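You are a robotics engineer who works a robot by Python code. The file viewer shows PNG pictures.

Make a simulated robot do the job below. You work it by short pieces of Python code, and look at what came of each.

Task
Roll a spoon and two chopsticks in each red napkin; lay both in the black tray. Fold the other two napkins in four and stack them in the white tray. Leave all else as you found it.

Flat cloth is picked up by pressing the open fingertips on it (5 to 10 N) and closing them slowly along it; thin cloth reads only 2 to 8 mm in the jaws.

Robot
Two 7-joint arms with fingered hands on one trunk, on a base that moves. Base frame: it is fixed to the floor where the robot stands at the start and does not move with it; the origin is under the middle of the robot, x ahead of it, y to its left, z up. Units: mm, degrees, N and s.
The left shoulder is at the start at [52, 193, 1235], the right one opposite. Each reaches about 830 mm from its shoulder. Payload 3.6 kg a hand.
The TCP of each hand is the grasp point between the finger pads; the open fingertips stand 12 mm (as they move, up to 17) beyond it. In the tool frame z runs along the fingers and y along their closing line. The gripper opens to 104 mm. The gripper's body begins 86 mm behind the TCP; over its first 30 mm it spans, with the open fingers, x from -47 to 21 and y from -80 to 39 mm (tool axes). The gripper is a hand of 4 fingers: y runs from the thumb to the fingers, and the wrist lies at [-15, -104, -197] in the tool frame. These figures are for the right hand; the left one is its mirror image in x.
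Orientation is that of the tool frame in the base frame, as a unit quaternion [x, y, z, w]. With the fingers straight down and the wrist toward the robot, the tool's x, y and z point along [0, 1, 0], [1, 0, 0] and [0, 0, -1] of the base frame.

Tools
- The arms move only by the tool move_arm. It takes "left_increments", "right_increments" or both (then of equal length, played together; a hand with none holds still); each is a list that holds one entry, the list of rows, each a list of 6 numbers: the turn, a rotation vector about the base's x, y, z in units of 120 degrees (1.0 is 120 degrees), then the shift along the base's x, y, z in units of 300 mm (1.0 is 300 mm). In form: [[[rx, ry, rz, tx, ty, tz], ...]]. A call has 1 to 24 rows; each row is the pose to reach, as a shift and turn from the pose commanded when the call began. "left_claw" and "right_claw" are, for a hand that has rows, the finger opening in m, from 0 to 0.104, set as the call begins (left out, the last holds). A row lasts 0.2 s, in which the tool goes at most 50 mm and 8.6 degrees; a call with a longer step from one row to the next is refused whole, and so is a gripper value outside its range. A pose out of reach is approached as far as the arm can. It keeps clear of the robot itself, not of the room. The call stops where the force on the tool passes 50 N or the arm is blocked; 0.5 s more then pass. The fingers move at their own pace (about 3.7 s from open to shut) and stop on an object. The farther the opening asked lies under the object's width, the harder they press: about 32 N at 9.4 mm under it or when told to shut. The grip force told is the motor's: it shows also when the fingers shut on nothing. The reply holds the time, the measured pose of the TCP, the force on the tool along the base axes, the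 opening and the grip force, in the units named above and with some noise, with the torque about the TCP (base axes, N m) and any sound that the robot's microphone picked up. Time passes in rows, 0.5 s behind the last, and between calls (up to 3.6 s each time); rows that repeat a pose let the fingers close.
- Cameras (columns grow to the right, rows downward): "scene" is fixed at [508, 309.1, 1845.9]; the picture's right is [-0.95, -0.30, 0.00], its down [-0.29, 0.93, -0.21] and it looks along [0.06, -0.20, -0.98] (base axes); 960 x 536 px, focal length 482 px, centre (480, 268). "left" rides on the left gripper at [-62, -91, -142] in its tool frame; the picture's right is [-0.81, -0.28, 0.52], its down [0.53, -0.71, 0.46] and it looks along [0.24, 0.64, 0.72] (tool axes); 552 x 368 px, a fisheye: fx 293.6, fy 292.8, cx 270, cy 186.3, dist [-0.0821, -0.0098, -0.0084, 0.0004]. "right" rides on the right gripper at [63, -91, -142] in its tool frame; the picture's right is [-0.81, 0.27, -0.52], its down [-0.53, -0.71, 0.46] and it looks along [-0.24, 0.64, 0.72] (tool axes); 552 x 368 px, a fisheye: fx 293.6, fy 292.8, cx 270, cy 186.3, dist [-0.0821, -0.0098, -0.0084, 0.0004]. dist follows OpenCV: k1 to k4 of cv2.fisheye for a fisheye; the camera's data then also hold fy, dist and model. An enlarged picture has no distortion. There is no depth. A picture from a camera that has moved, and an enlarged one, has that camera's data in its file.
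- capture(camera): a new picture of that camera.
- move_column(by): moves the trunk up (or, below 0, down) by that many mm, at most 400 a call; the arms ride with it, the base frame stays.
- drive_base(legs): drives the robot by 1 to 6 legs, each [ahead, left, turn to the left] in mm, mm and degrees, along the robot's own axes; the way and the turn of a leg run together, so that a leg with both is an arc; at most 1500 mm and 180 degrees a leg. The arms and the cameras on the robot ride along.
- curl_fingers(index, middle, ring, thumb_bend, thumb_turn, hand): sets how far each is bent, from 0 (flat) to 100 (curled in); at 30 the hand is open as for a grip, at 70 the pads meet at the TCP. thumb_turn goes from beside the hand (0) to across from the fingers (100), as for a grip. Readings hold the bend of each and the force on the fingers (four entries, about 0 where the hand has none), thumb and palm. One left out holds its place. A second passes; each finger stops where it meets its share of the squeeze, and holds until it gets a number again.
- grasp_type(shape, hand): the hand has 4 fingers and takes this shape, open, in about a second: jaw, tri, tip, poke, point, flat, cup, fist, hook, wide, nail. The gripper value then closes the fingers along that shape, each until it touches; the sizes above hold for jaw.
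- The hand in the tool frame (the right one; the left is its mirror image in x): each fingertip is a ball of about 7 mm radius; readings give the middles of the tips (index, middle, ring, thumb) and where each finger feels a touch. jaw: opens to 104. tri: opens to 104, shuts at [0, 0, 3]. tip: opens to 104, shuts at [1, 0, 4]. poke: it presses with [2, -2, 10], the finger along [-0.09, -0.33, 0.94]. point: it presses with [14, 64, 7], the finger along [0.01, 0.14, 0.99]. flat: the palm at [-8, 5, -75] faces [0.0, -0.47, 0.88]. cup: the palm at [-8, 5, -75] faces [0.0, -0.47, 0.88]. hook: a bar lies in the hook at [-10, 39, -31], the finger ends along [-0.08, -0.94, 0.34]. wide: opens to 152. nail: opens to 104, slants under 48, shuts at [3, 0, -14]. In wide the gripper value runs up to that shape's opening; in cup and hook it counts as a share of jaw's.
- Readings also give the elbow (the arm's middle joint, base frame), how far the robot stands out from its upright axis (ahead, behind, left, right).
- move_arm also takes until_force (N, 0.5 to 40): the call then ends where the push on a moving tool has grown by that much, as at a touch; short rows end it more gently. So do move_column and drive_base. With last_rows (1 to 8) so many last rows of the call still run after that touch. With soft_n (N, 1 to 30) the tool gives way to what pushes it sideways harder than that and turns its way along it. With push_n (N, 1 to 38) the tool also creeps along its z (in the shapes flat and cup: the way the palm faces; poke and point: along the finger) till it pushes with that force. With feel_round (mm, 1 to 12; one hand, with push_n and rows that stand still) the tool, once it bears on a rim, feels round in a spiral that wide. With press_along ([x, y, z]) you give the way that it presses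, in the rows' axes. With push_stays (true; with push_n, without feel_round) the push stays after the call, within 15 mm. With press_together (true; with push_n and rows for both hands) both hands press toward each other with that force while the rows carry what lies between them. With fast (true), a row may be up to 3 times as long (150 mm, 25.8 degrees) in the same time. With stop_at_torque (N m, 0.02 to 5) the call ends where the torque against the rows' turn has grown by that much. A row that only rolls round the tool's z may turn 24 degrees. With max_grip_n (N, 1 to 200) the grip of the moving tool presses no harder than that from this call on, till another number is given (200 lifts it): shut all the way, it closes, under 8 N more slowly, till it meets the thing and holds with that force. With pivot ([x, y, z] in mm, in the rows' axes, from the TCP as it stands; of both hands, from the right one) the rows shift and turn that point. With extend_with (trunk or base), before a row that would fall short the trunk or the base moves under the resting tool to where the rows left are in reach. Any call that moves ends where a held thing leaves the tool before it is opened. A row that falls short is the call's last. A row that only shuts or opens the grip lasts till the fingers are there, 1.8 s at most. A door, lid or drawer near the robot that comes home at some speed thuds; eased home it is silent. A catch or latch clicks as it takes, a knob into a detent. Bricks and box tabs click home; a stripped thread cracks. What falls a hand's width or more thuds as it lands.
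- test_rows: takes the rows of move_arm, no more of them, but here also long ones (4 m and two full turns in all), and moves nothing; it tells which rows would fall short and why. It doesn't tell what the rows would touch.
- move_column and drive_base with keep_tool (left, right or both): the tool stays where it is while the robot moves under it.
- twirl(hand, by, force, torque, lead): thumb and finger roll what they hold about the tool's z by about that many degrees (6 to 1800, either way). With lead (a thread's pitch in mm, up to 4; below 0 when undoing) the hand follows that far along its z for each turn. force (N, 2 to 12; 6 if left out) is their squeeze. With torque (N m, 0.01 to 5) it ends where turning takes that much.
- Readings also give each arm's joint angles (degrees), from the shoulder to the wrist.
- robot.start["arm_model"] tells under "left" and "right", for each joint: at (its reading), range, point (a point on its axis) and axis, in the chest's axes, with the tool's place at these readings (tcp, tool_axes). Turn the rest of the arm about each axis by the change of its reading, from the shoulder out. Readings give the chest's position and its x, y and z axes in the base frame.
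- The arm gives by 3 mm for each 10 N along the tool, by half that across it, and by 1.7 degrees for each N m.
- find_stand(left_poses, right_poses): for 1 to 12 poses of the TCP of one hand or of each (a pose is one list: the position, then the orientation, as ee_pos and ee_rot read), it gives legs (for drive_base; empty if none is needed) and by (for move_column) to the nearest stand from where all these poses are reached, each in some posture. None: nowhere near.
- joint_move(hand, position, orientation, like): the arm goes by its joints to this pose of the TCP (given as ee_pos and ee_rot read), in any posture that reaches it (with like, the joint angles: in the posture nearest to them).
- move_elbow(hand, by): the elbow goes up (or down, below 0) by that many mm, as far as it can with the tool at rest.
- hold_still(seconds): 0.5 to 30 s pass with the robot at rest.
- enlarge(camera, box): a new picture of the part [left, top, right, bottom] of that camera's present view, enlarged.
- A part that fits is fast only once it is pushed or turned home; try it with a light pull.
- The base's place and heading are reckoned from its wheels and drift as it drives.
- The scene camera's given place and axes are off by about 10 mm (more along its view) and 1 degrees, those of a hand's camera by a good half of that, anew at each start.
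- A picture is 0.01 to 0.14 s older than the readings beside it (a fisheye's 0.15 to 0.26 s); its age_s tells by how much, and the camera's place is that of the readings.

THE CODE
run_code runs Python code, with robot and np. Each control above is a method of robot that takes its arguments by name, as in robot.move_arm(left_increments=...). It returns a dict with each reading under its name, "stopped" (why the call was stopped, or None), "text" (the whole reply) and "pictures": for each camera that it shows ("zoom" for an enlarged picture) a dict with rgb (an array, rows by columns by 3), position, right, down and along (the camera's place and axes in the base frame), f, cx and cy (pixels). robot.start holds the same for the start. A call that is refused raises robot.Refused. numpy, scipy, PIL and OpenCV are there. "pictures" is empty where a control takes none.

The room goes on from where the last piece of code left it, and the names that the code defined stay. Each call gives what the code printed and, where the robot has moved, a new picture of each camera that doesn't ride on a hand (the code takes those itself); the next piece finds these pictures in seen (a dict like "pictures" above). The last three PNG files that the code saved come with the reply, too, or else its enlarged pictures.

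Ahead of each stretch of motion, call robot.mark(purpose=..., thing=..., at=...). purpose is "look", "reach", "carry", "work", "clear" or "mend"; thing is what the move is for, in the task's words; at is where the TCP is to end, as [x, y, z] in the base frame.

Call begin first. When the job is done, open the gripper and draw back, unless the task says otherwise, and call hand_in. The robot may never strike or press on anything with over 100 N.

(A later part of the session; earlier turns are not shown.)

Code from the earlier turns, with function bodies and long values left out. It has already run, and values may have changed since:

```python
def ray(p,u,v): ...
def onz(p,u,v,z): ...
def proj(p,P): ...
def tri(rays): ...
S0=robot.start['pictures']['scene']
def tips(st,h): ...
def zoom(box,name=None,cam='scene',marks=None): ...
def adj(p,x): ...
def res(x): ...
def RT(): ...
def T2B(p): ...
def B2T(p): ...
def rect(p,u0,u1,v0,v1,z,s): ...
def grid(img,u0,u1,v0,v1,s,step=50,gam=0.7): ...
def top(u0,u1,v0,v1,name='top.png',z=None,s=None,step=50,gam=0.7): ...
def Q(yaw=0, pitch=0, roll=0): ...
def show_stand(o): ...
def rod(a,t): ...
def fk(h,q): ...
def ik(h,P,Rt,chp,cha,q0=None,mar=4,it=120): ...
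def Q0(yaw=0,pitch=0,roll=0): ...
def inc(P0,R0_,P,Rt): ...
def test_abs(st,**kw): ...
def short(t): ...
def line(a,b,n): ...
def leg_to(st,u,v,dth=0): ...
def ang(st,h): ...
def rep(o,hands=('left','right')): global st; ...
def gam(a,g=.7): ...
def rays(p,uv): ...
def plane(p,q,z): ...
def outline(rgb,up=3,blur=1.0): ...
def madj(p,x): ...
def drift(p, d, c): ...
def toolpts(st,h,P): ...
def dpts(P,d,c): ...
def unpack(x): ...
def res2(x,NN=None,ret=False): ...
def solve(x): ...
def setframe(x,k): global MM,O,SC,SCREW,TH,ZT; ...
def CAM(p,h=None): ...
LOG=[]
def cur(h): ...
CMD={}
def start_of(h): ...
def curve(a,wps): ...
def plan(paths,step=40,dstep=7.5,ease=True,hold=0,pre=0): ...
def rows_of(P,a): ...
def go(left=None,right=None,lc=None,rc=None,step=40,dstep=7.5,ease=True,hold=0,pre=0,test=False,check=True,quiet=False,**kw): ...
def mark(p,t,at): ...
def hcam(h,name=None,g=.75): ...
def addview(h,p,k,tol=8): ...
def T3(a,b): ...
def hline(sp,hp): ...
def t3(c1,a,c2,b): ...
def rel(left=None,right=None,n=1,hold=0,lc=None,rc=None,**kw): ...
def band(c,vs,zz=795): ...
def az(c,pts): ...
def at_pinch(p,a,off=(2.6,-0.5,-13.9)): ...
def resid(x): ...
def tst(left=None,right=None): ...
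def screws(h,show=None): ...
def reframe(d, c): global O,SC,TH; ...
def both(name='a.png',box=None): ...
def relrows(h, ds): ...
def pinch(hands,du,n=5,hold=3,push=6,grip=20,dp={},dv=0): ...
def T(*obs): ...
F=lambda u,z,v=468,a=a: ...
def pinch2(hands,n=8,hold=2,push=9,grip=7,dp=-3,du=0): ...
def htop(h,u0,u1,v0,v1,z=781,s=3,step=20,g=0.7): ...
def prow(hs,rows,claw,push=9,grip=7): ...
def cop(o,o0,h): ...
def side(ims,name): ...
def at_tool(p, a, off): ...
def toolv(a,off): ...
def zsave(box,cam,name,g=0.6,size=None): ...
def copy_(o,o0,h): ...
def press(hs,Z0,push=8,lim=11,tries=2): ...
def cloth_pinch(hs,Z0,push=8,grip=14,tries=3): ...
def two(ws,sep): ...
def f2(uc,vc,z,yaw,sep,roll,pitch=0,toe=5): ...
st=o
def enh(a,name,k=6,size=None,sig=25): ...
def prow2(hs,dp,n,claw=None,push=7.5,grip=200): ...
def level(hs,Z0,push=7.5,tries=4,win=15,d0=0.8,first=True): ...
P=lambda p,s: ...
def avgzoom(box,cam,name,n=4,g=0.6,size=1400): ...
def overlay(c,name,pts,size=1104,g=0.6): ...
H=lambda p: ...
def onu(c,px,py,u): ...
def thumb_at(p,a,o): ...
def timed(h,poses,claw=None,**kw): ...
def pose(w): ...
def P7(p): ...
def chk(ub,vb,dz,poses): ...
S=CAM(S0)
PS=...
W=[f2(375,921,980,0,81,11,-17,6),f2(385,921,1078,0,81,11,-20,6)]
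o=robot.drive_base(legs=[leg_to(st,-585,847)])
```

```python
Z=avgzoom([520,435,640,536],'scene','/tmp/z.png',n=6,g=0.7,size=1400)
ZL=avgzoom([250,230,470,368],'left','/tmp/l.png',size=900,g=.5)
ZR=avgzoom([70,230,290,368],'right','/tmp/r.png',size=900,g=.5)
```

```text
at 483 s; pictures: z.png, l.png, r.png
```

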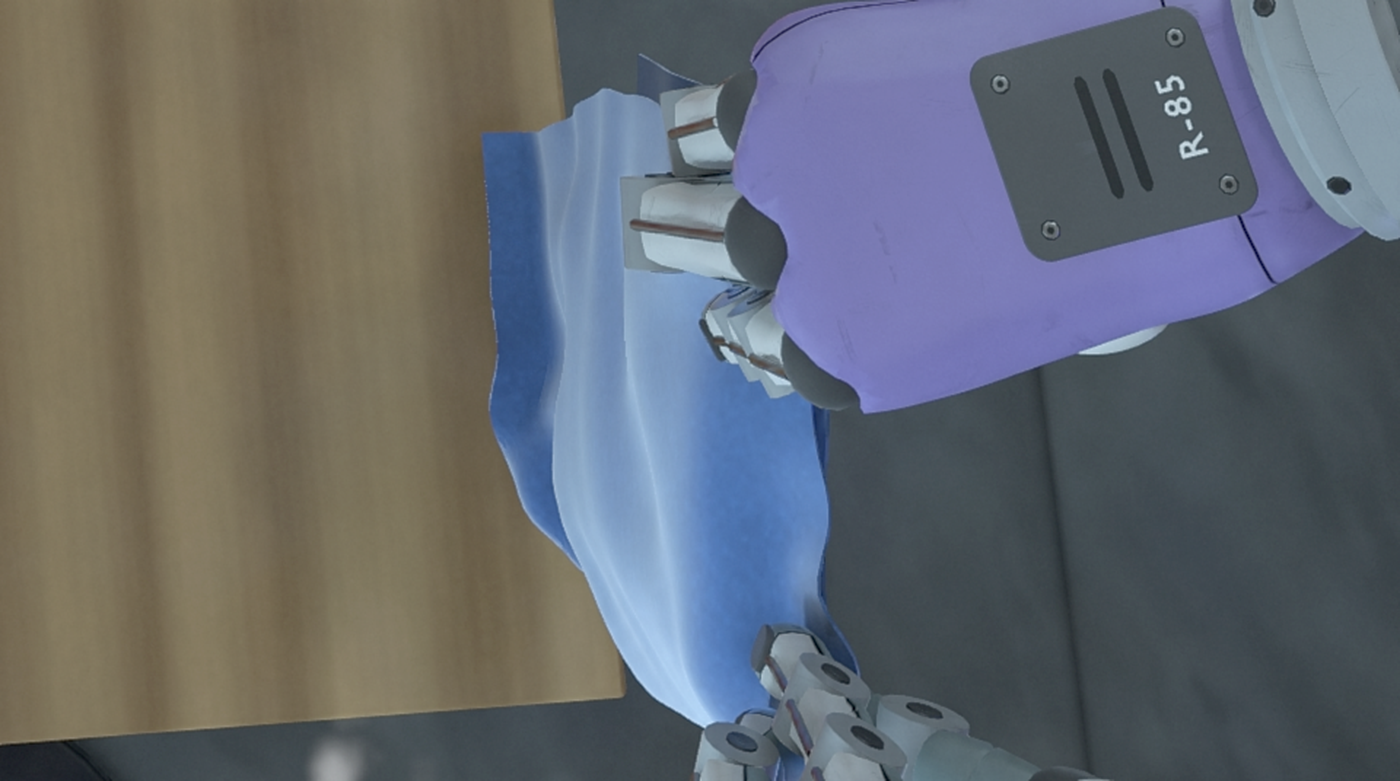

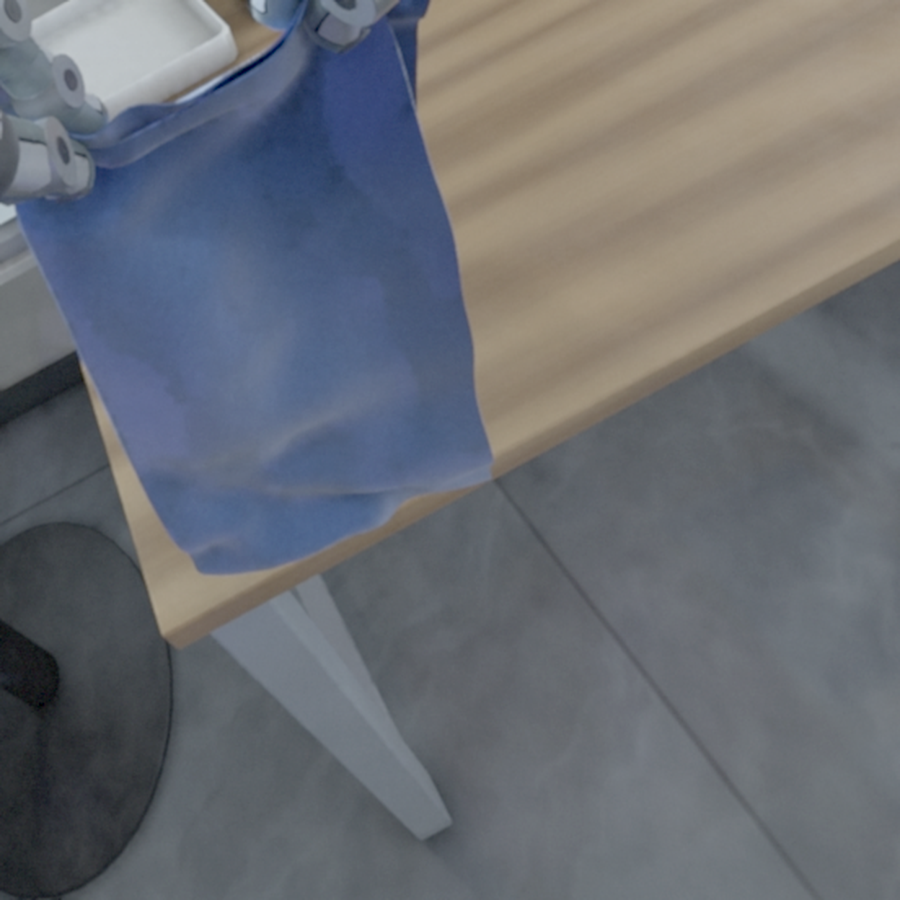

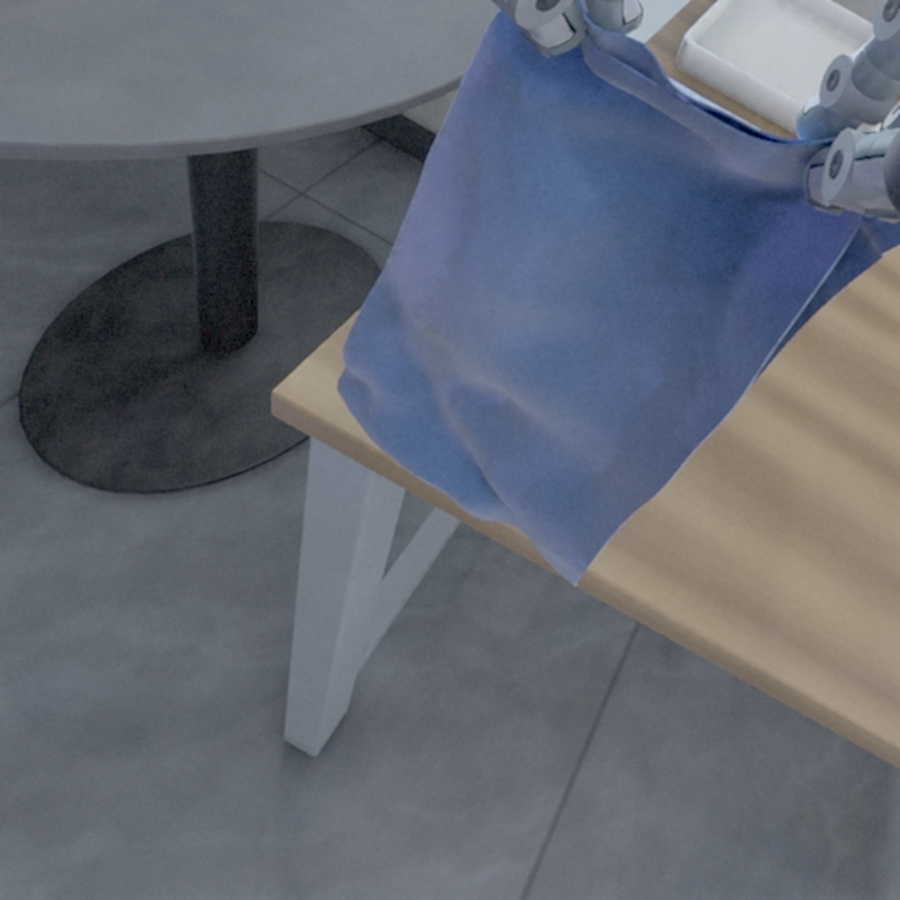

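```python
W=[f2(-42,920,1040,0,81,11,-20,6),f2(-42,920,920,0,81,11,-16,6),f2(-25,920,850,0,81,11,-14,6),f2(30,920,832,0,81,11,-14,6),f2(110,920,830,0,81,11,-14,6)]
mark('work','blue napkin: draw over the table edge to close its layers',[110,920,830])
go(left=[w[0] for w in W],right=[w[1] for w in W],step=24,hold=1)
both('/tmp/a.png')
top(-120,260,780,1060,'/tmp/top.png',z=782,step=20)
```

```text
t 486.8 stopped: None base [-581.1  849.7] -0.2
  left [110.1 960.5 829.9] [ -6.1 -14.2 -11.1] F [ 0.2 -0.6 -0.4] open 0.0 grip 12.0 ff [0.0, 0.0, 0.1, 0.0, 0.0, 0.0] q [ 72.  19. -25.  85.  27. -62.  21.]
  right [110.5 880.  829.8] [  6.1 -13.9  10.9] F [-0.3 -0.2 -0.4] open 0.0 grip 12.0 ff [0.0, 0.1, 0.1, 0.0, 0.0, 0.1] q [ 88.  12. -56.  76.  21. -59.  50.]
  > left joints allow a turn about the tool's z of: [80.0, -60.0]
  > right joints allow a turn about the tool's z of: [80.0, -80.0]
  > stops so far: 1
at 488 s; pictures: scene, a.png, top.png
```

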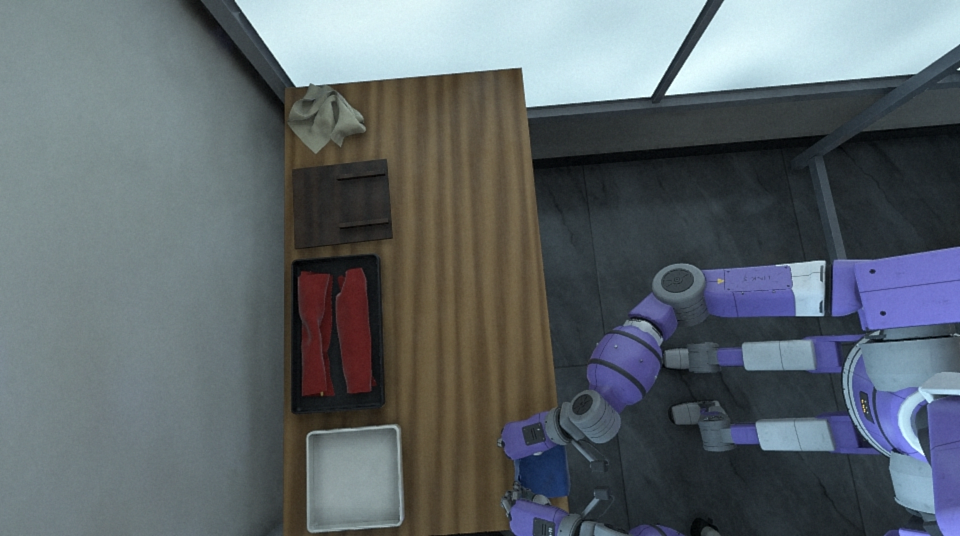

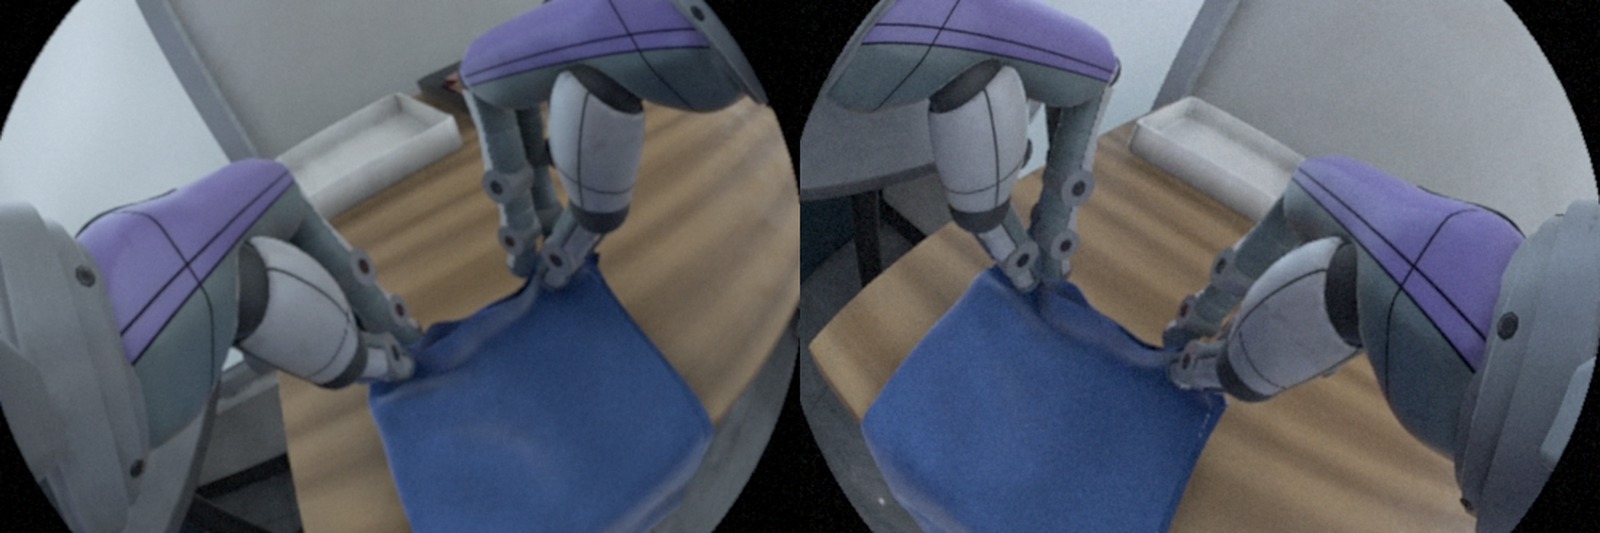

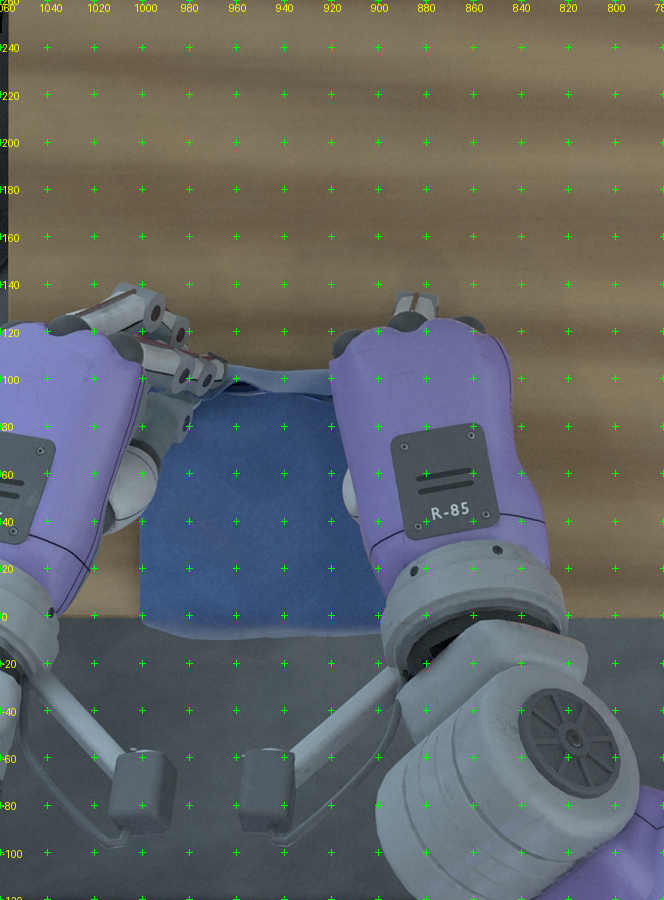

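```python
mark('work','blue napkin: draw over the table edge to close its layers',[290,920,830])
o=robot.drive_base(legs=[leg_to(st,-400,848)]);rep(o);CMD.clear()
both('/tmp/a.png')
top(-60,340,780,1060,'/tmp/top.png',z=782,step=20)
r=screws('right')
```

```text
t 490.3 stopped: None base [-400.4  846.8] 0.3
  left [292.9 964.8 829.6] [ -5.6 -14.  -11.1] F [ 0.1 -0.3 -0.3] open 0.0 grip 11.8 ff [0.1, 0.1, 0.1, 0.0, 0.0, 0.1] q [ 72.  19. -25.  85.  27. -62.  21.]
  right [293.6 883.9 829.5] [  6.5 -14.   10.9] F [-0.1  0.  -0.6] open 0.0 grip 12.1 ff [0.0, 0.0, 0.0, 0.0, 0.1, 0.0] q [ 88.  12. -56.  76.  21. -59.  50.]
  > stops so far: 1
right seen - told [-3.3 11.5  0. ] score 8.1 at [258.4 843.2 942.1]
at 490 s; pictures: scene, a.png, top.png
```

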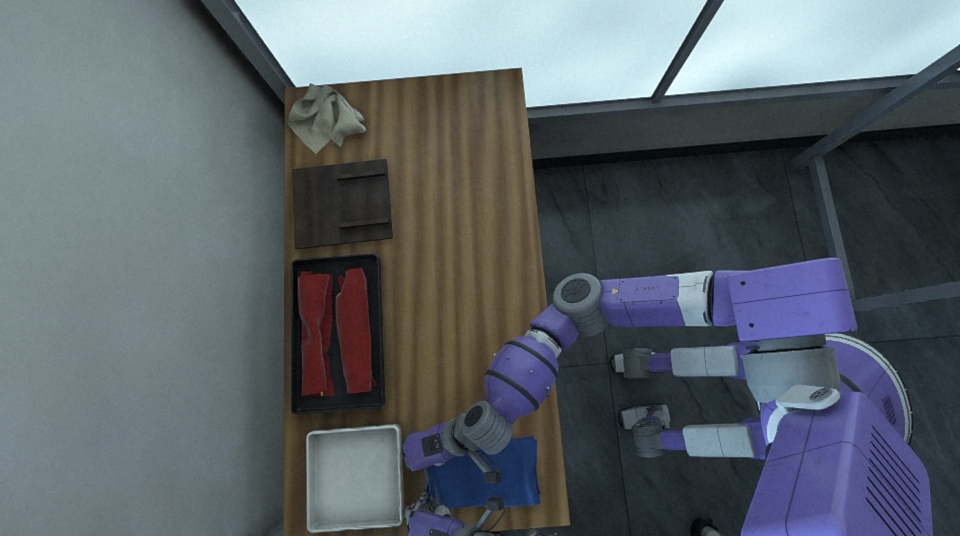

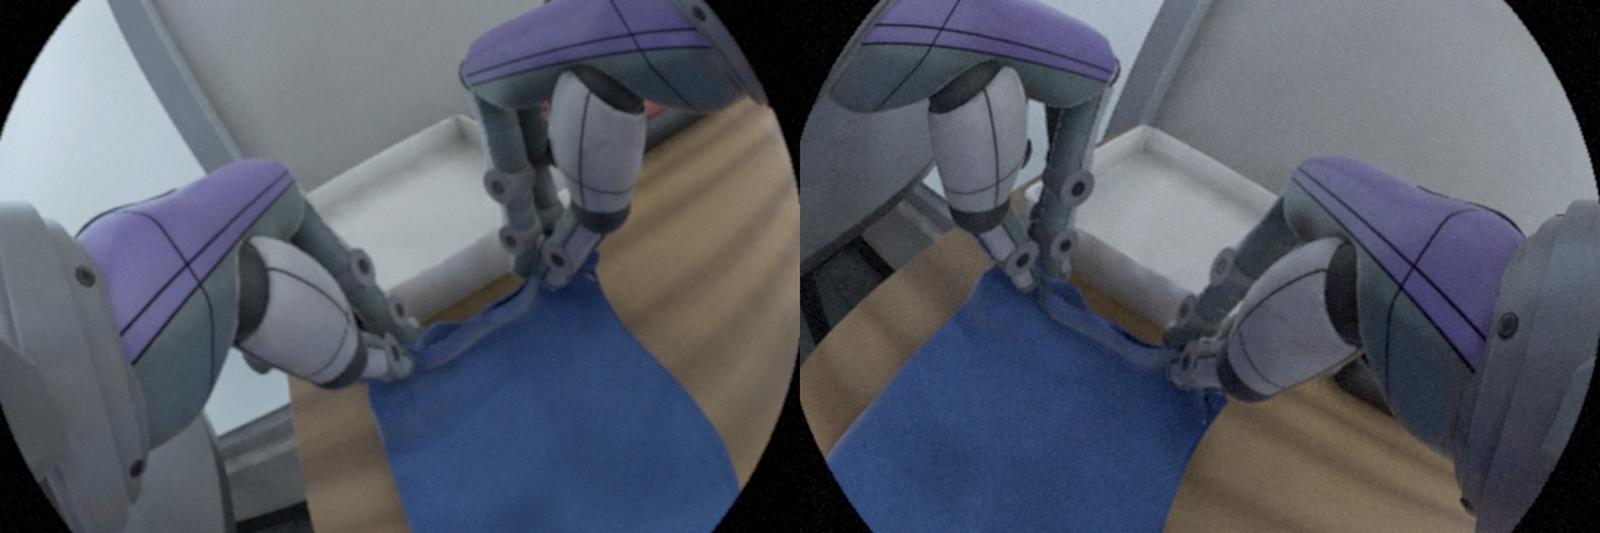

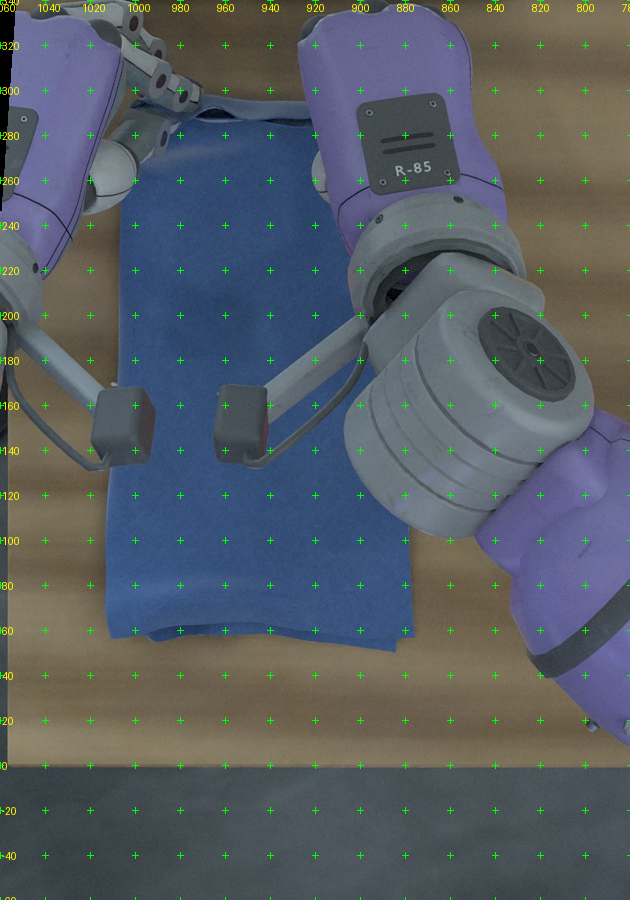

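```python
Z=avgzoom([470,430,570,515],'scene','/tmp/z.png',n=8,g=0.5,size=1400)
ZL=avgzoom([230,150,450,300],'left','/tmp/l.png',size=900,g=.5)
ZR=avgzoom([100,150,320,300],'right','/tmp/r.png',size=900,g=.5)
```

```text
at 490 s; pictures: z.png, l.png, r.png
```

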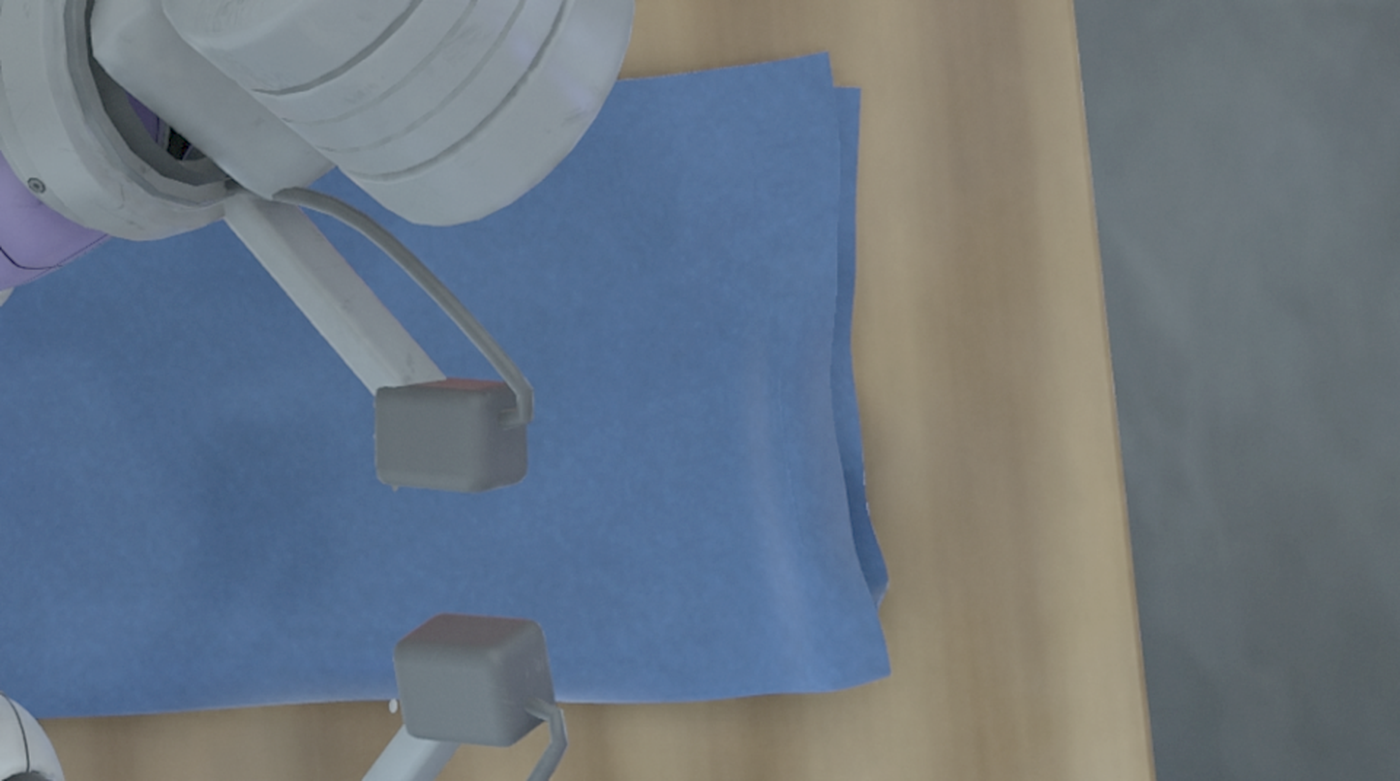

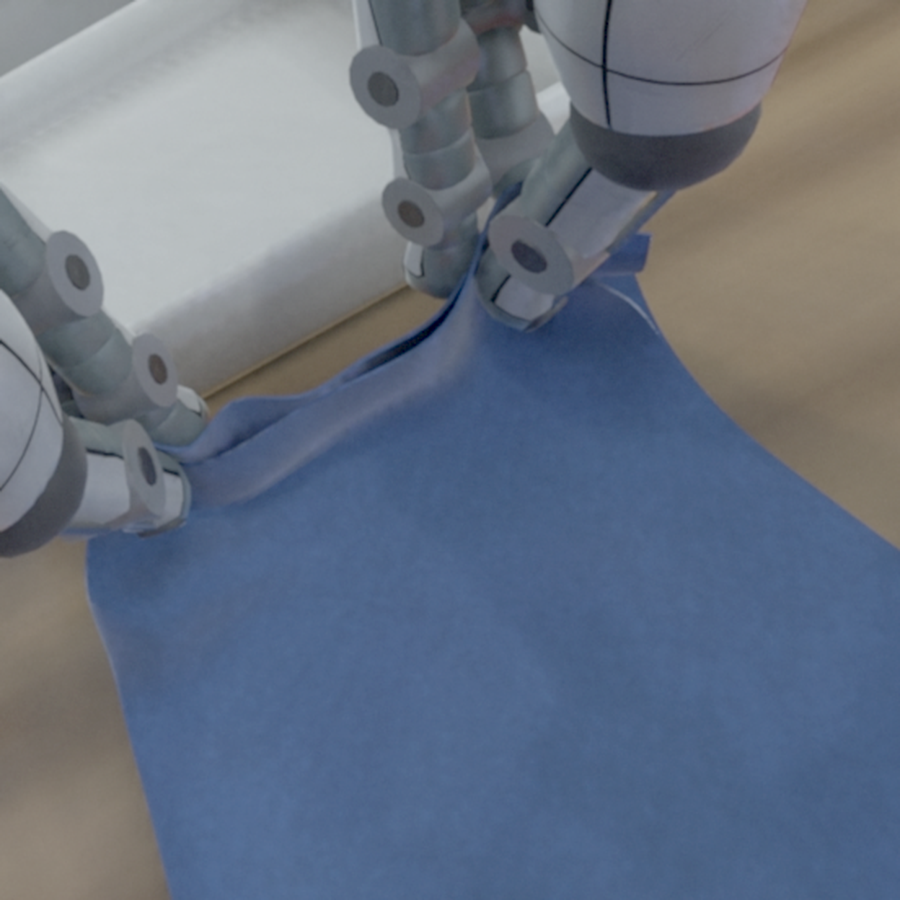

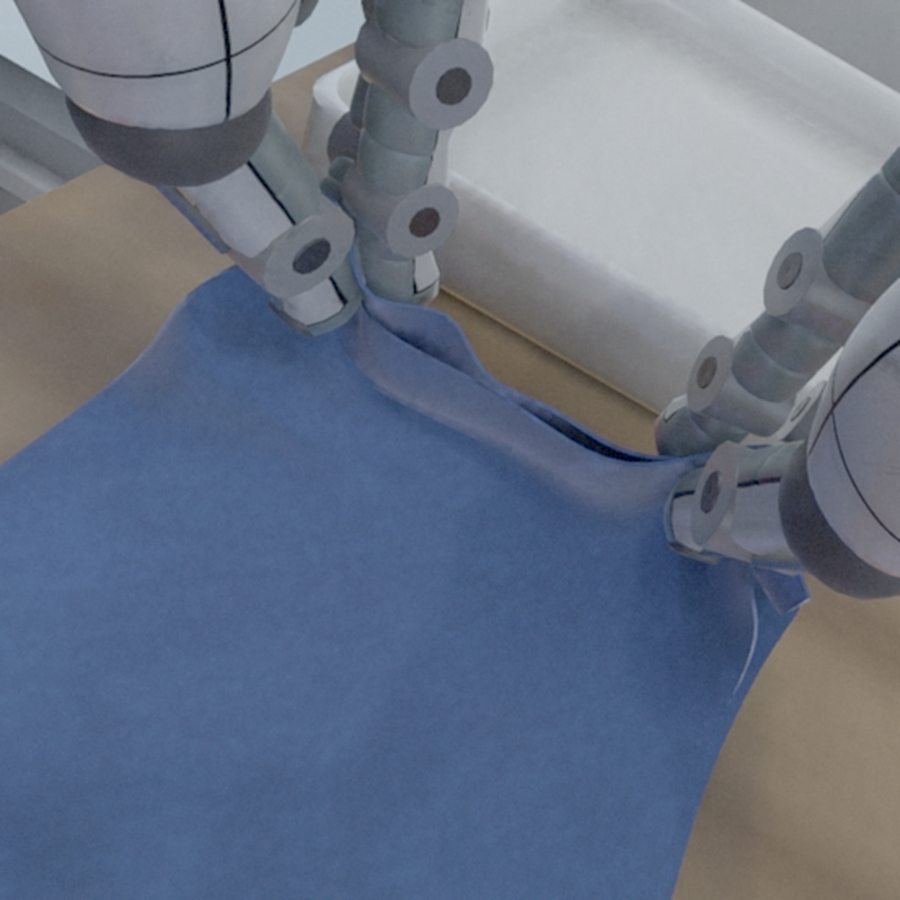

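```python
l_,r_=f2(325,913,852,0,81,11,-20,6)
mark('carry','blue napkin to the white tray',[515,913,852])
go(left=[l_],right=[r_],step=20)
o=robot.drive_base(legs=[leg_to(st,-211,847)]);rep(o);CMD.clear()
both('/tmp/a.png')
top(200,600,780,1060,'/tmp/top.png',z=784,step=20)
r=screws('right')
```

```text
t 491.5 stopped: None base [-399.9  846.8] 0.3
  left [325.  953.6 851.8] [ -6.1 -20.  -10.8] F [-0.1 -0.4 -0.6] open 0.0 grip 11.9 ff [0.0, 0.0, 0.0, 0.1, 0.0, 0.0] q [ 76.  16. -26.  80.  25. -56.  20.]
  right [325.3 872.7 852.7] [  6.1 -20.   10.9] F [-0.3  0.4 -0.7] open 0.0 grip 12.5 ff [0.0, 0.1, 0.0, 0.1, 0.1, 0.1] q [ 90.  12. -55.  73.  18. -53.  50.]
  > left joints allow a turn about the tool's z of: [70.0, -60.0]
  > right joints allow a turn about the tool's z of: [80.0, -40.0]
  > stops so far: 1
t 493.4 stopped: None base [-212.8  845.1] -0.0
  left [510.4 950.5 851.4] [ -6.4 -20.  -10.9] F [ 0.1 -0.3 -0.6] open 0.0 grip 12.4 ff [0.0, 0.0, 0.1, 0.0, 0.0, 0.0] q [ 76.  16. -26.  80.  25. -56.  20.]
  right [509.9 869.9 852. ] [  5.7 -20.   10.9] F [-0.2  0.2 -0.2] open 0.0 grip 12.2 ff [0.1, 0.1, 0.0, 0.0, 0.0, 0.0] q [ 89.  12. -55.  73.  18. -53.  50.]
  > stops so far: 1
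right seen - told [-0.8 12.8  0. ] score 6.7 at [462.7 828.8 960. ]
at 494 s; pictures: scene, a.png, top.png
```

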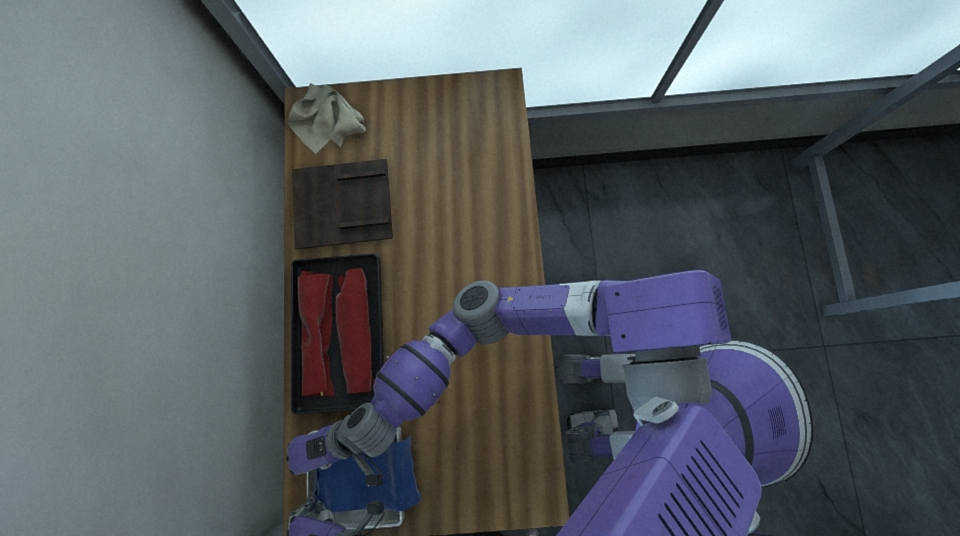

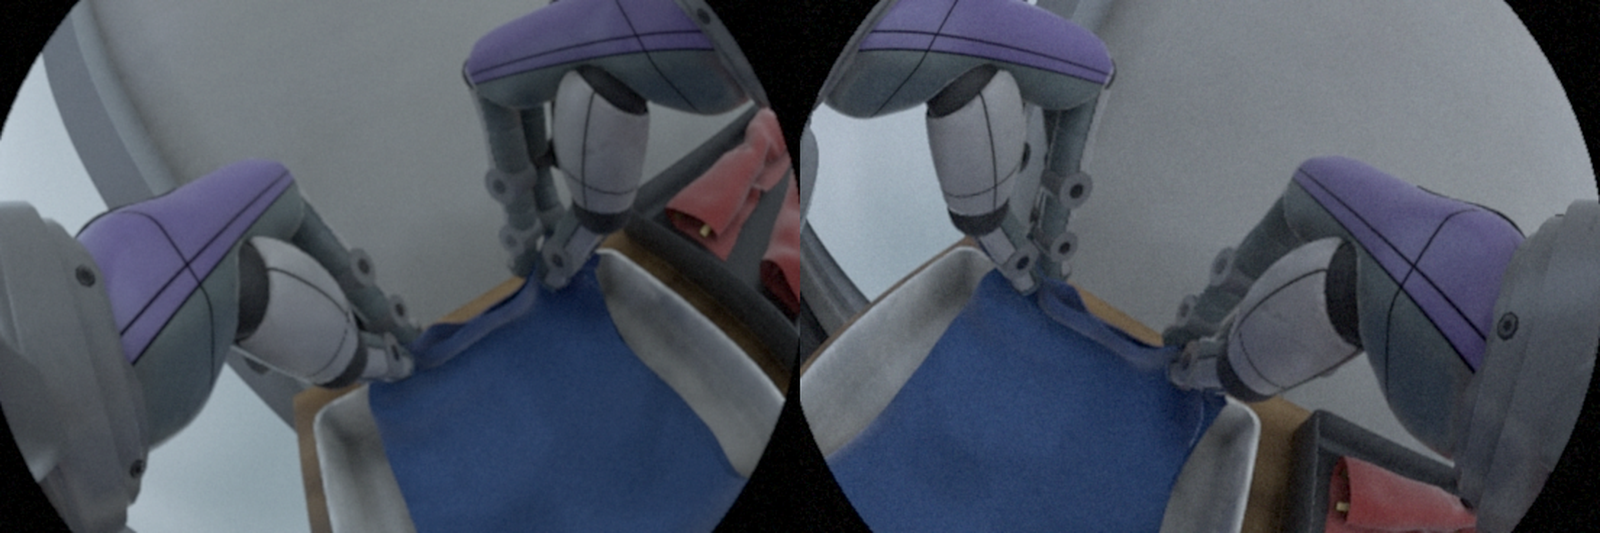

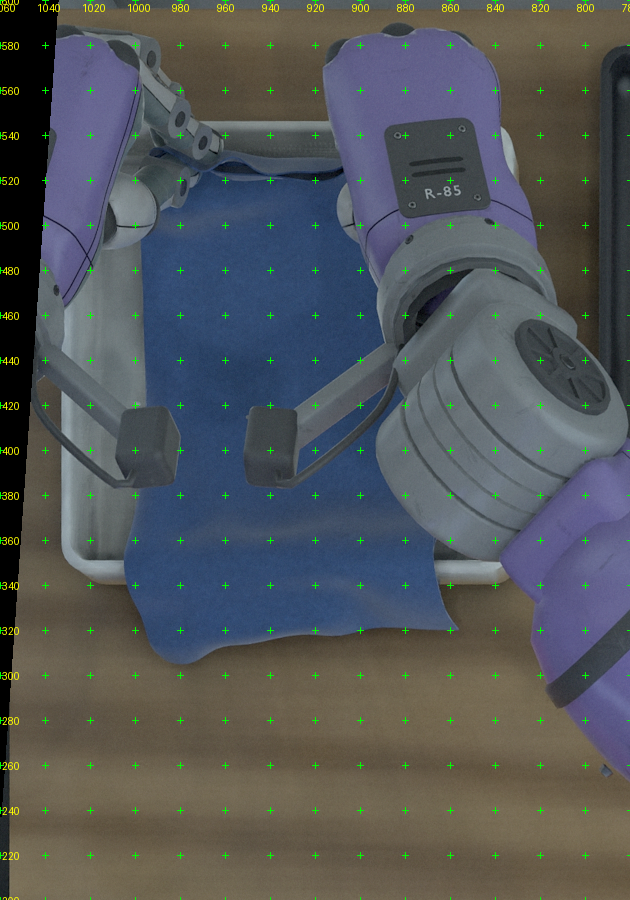

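```python
W=[f2(545,911,865,0,81,11,-22,6),f2(568,911,895,0,81,11,-24,6)]
mark('work','blue napkin: draw into the white tray',[568,911,895])
go(left=[w[0] for w in W],right=[w[1] for w in W],step=12,hold=1)
both('/tmp/a.png')
top(280,600,800,1060,'/tmp/top.png',z=786,step=20)
```

```text
t 495.6 stopped: None base [-212.3  845.2] -0.0
  left [568.6 951.5 895.8] [ -6.2 -24.2 -10.8] F [ 0.  -0.5 -0.6] open 0.0 grip 11.9 ff [0.1, 0.1, 0.0, 0.0, 0.0, 0.1] q [ 86.  12. -26.  65.  27. -50.  14.]
  right [567.7 870.7 895.3] [  6.3 -24.1  10.8] F [-0.1  0.1 -0.7] open 0.0 grip 12.3 ff [0.0, 0.0, 0.1, 0.1, 0.0, 0.0] q [ 98.   6. -53.  56.  23. -44.  42.]
  > left joints allow a turn about the tool's z of: [50.0, -70.0]
  > right joints allow a turn about the tool's z of: [50.0, -20.0]
  > stops so far: 1
at 496 s; pictures: scene, a.png, top.png
```

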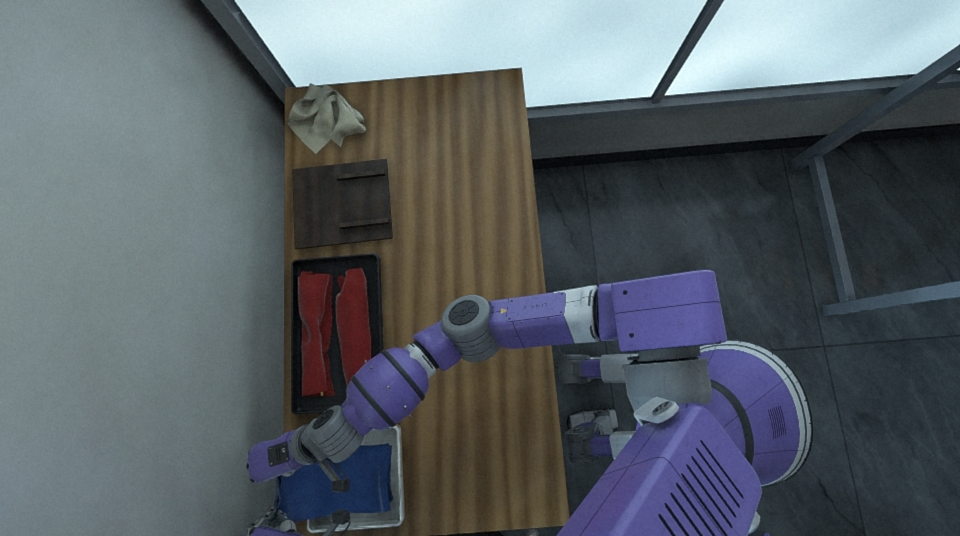

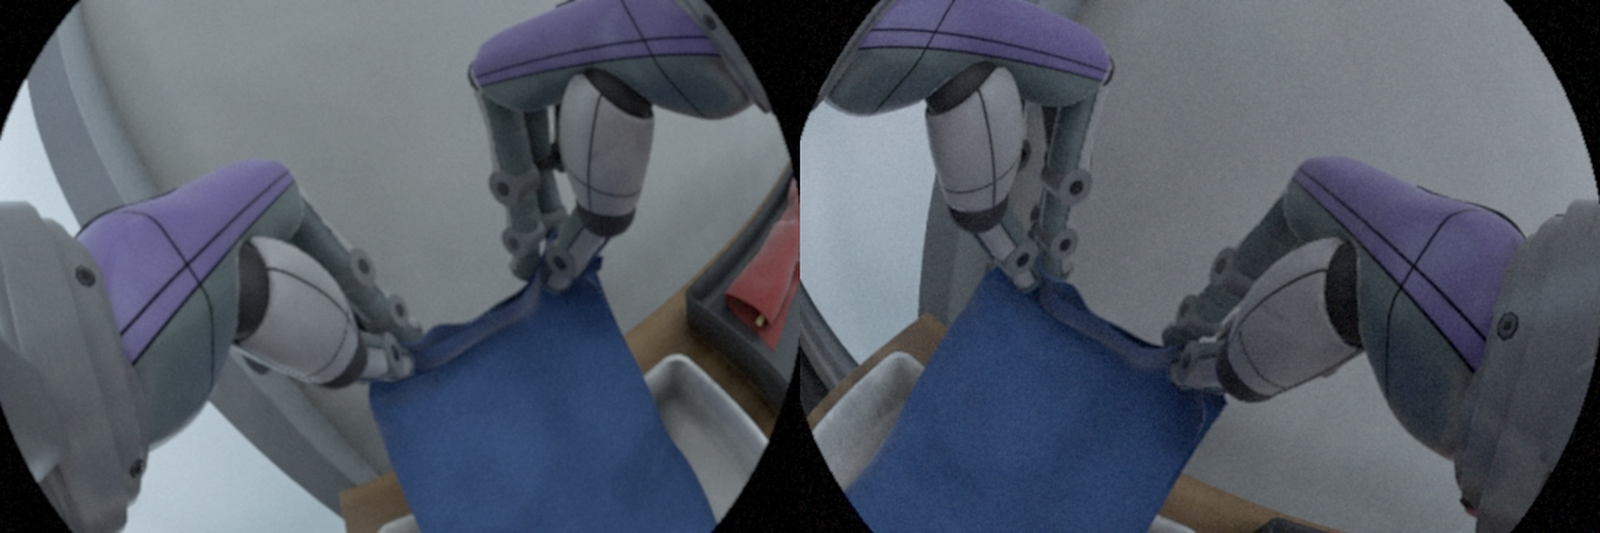

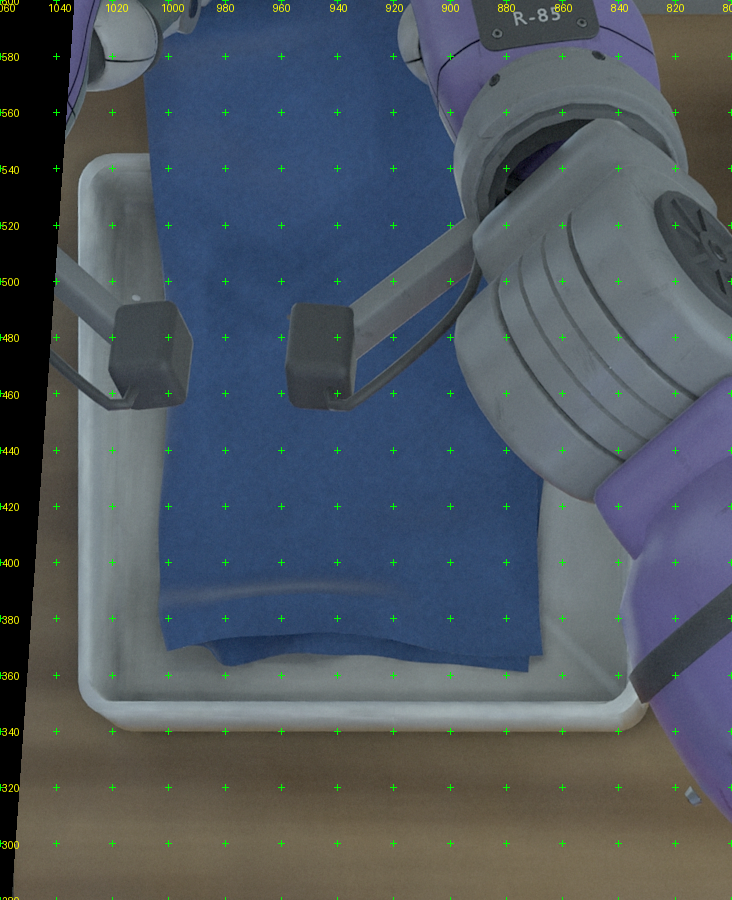

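```python
l_,r_=f2(575,912,912,0,81,11,-24,6)
mark('work','blue napkin: second fold',[420,915,822])
W=[f2(575,912,913,0,81,11,-24,6),f2(545,914,914,0,81,11,-21,6),f2(517,916,910,0,81,11,-18,6),f2(480,917,882,0,81,11,-15,6),f2(445,918,848,0,81,11,-12,6),f2(420,918,824,0,81,11,-10,6)]
go(left=[W[0][0]],right=[W[0][1]],step=12,quiet=True)
go(left=[w[0] for w in W[1:]],right=[w[1] for w in W[1:]],step=15,hold=1)
both('/tmp/a.png')
top(300,580,800,1060,'/tmp/top.png',z=788,step=20)
```

```text
t 500.0 stopped: None base [-212.3  845.2] -0.0
  left [420.1 958.6 824.2] [ -6.   -9.8 -10.9] F [ 0.2 -0.3 -0.4] open 0.0 grip 12.4 ff [0.1, 0.0, 0.0, 0.0, 0.0, 0.1] q [ 66.  21. -24.  99.  26. -72.  26.]
  right [420.1 877.3 824.6] [  5.8 -10.1  11.1] F [-0.4 -0.5  0.1] open 0.0 grip 11.9 ff [0.0, 0.0, 0.1, 0.0, 0.0, 0.0] q [ 84.  17. -57.  91.  21. -69.  55.]
  > left joints allow a turn about the tool's z of: [110.0, -50.0]
  > right joints allow a turn about the tool's z of: [80.0, -110.0]
  > stops so far: 1
at 500 s; pictures: scene, a.png, top.png
```

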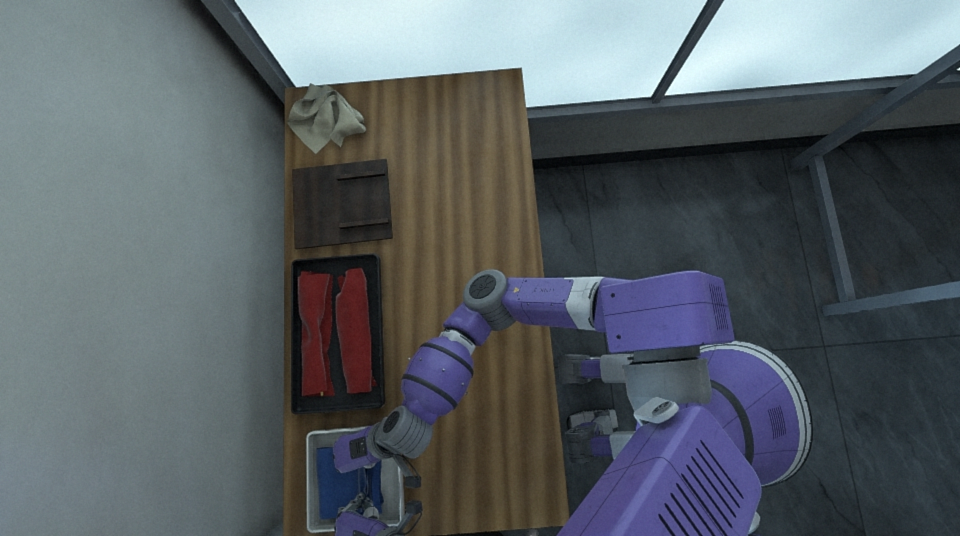

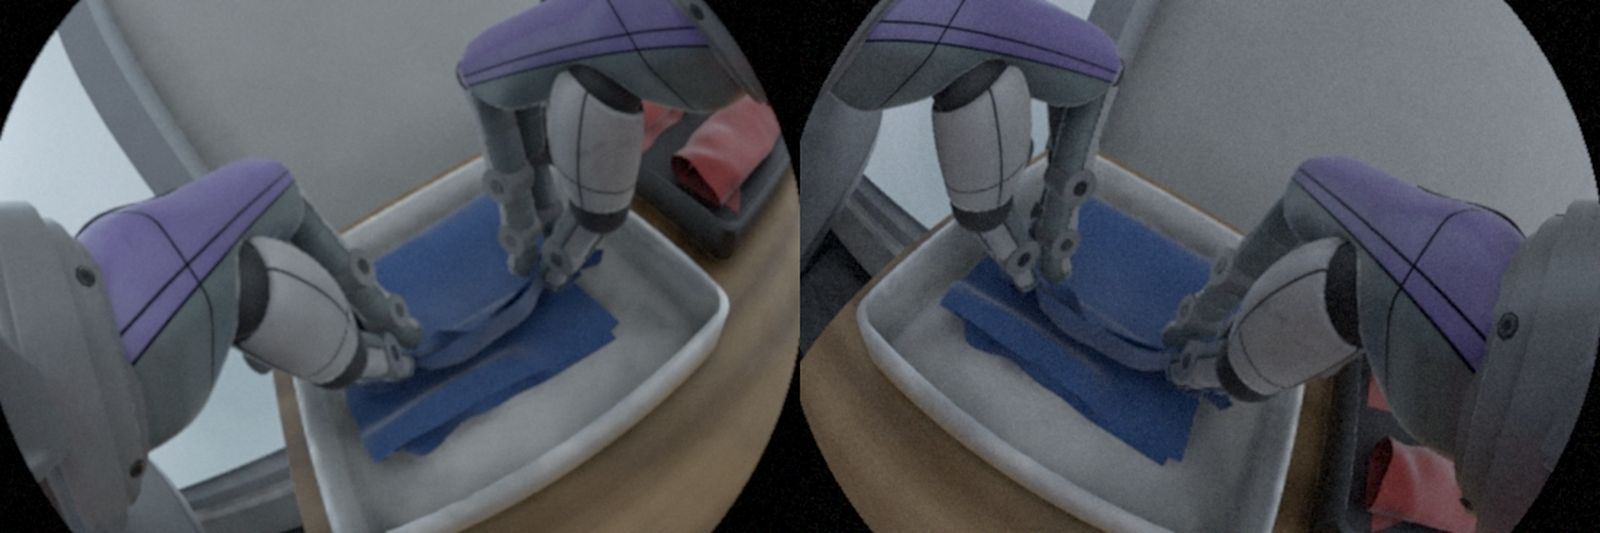

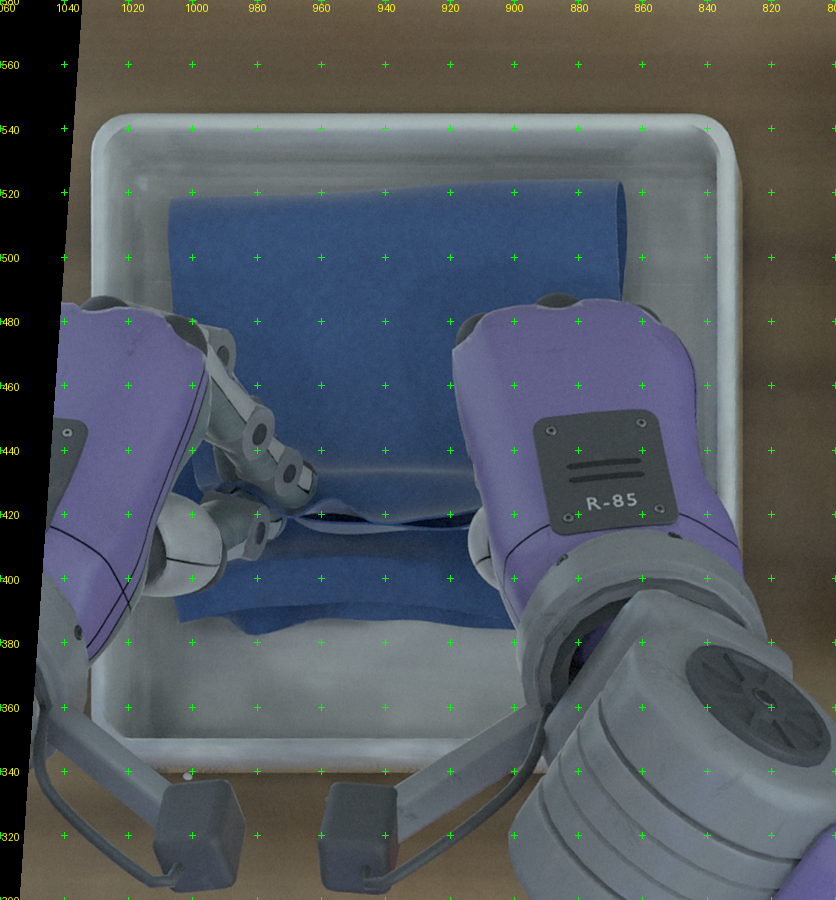

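```python
l_,r_=f2(404,918,807,0,81,11,-10,6)
mark('work','blue napkin: second fold',[404,918,807])
go(left=[l_],right=[r_],step=12,quiet=True)
W=[f2(402,918,807,0,81,11,-10,6),f2(392,918,812,0,81,11,-10,6),f2(380,918,850,0,90,11,-10,6),f2(330,918,900,0,110,11,-14,6)]
mark('clear','blue napkin',[330,918,900])
go(left=[w[0] for w in W],right=[w[1] for w in W],lc=26,rc=26,pre=5,step=16,hold=1)
both('/tmp/a.png')
top(300,580,800,1060,'/tmp/top.png',z=790,step=20)
```

```text
t 505.2 stopped: None base [-212.3  845.2] -0.0
  left [330.3 973.2 900.3] [ -5.9 -13.7 -10.9] F [ 0.2 -0.2 -0.5] open 26.3 grip 0.1 ff [0.0, 0.0, 0.0, 0.0, 0.0, 0.0] q [ 60.  29. -19. 126.  28. -87.  34.]
  right [330.3 862.9 900.4] [  5.9 -14.1  11.1] F [-0.3  0.   0. ] open 26.6 grip 0.0 ff [0.0, 0.0, 0.0, 0.0, 0.0, 0.1] q [ 82.  23. -54. 120.  20. -88.  62.]
  > left joints allow a turn about the tool's z of: [220.0, -40.0]
  > right joints allow a turn about the tool's z of: [40.0, -230.0]
  > stops so far: 1
at 505 s; pictures: scene, a.png, top.png
```

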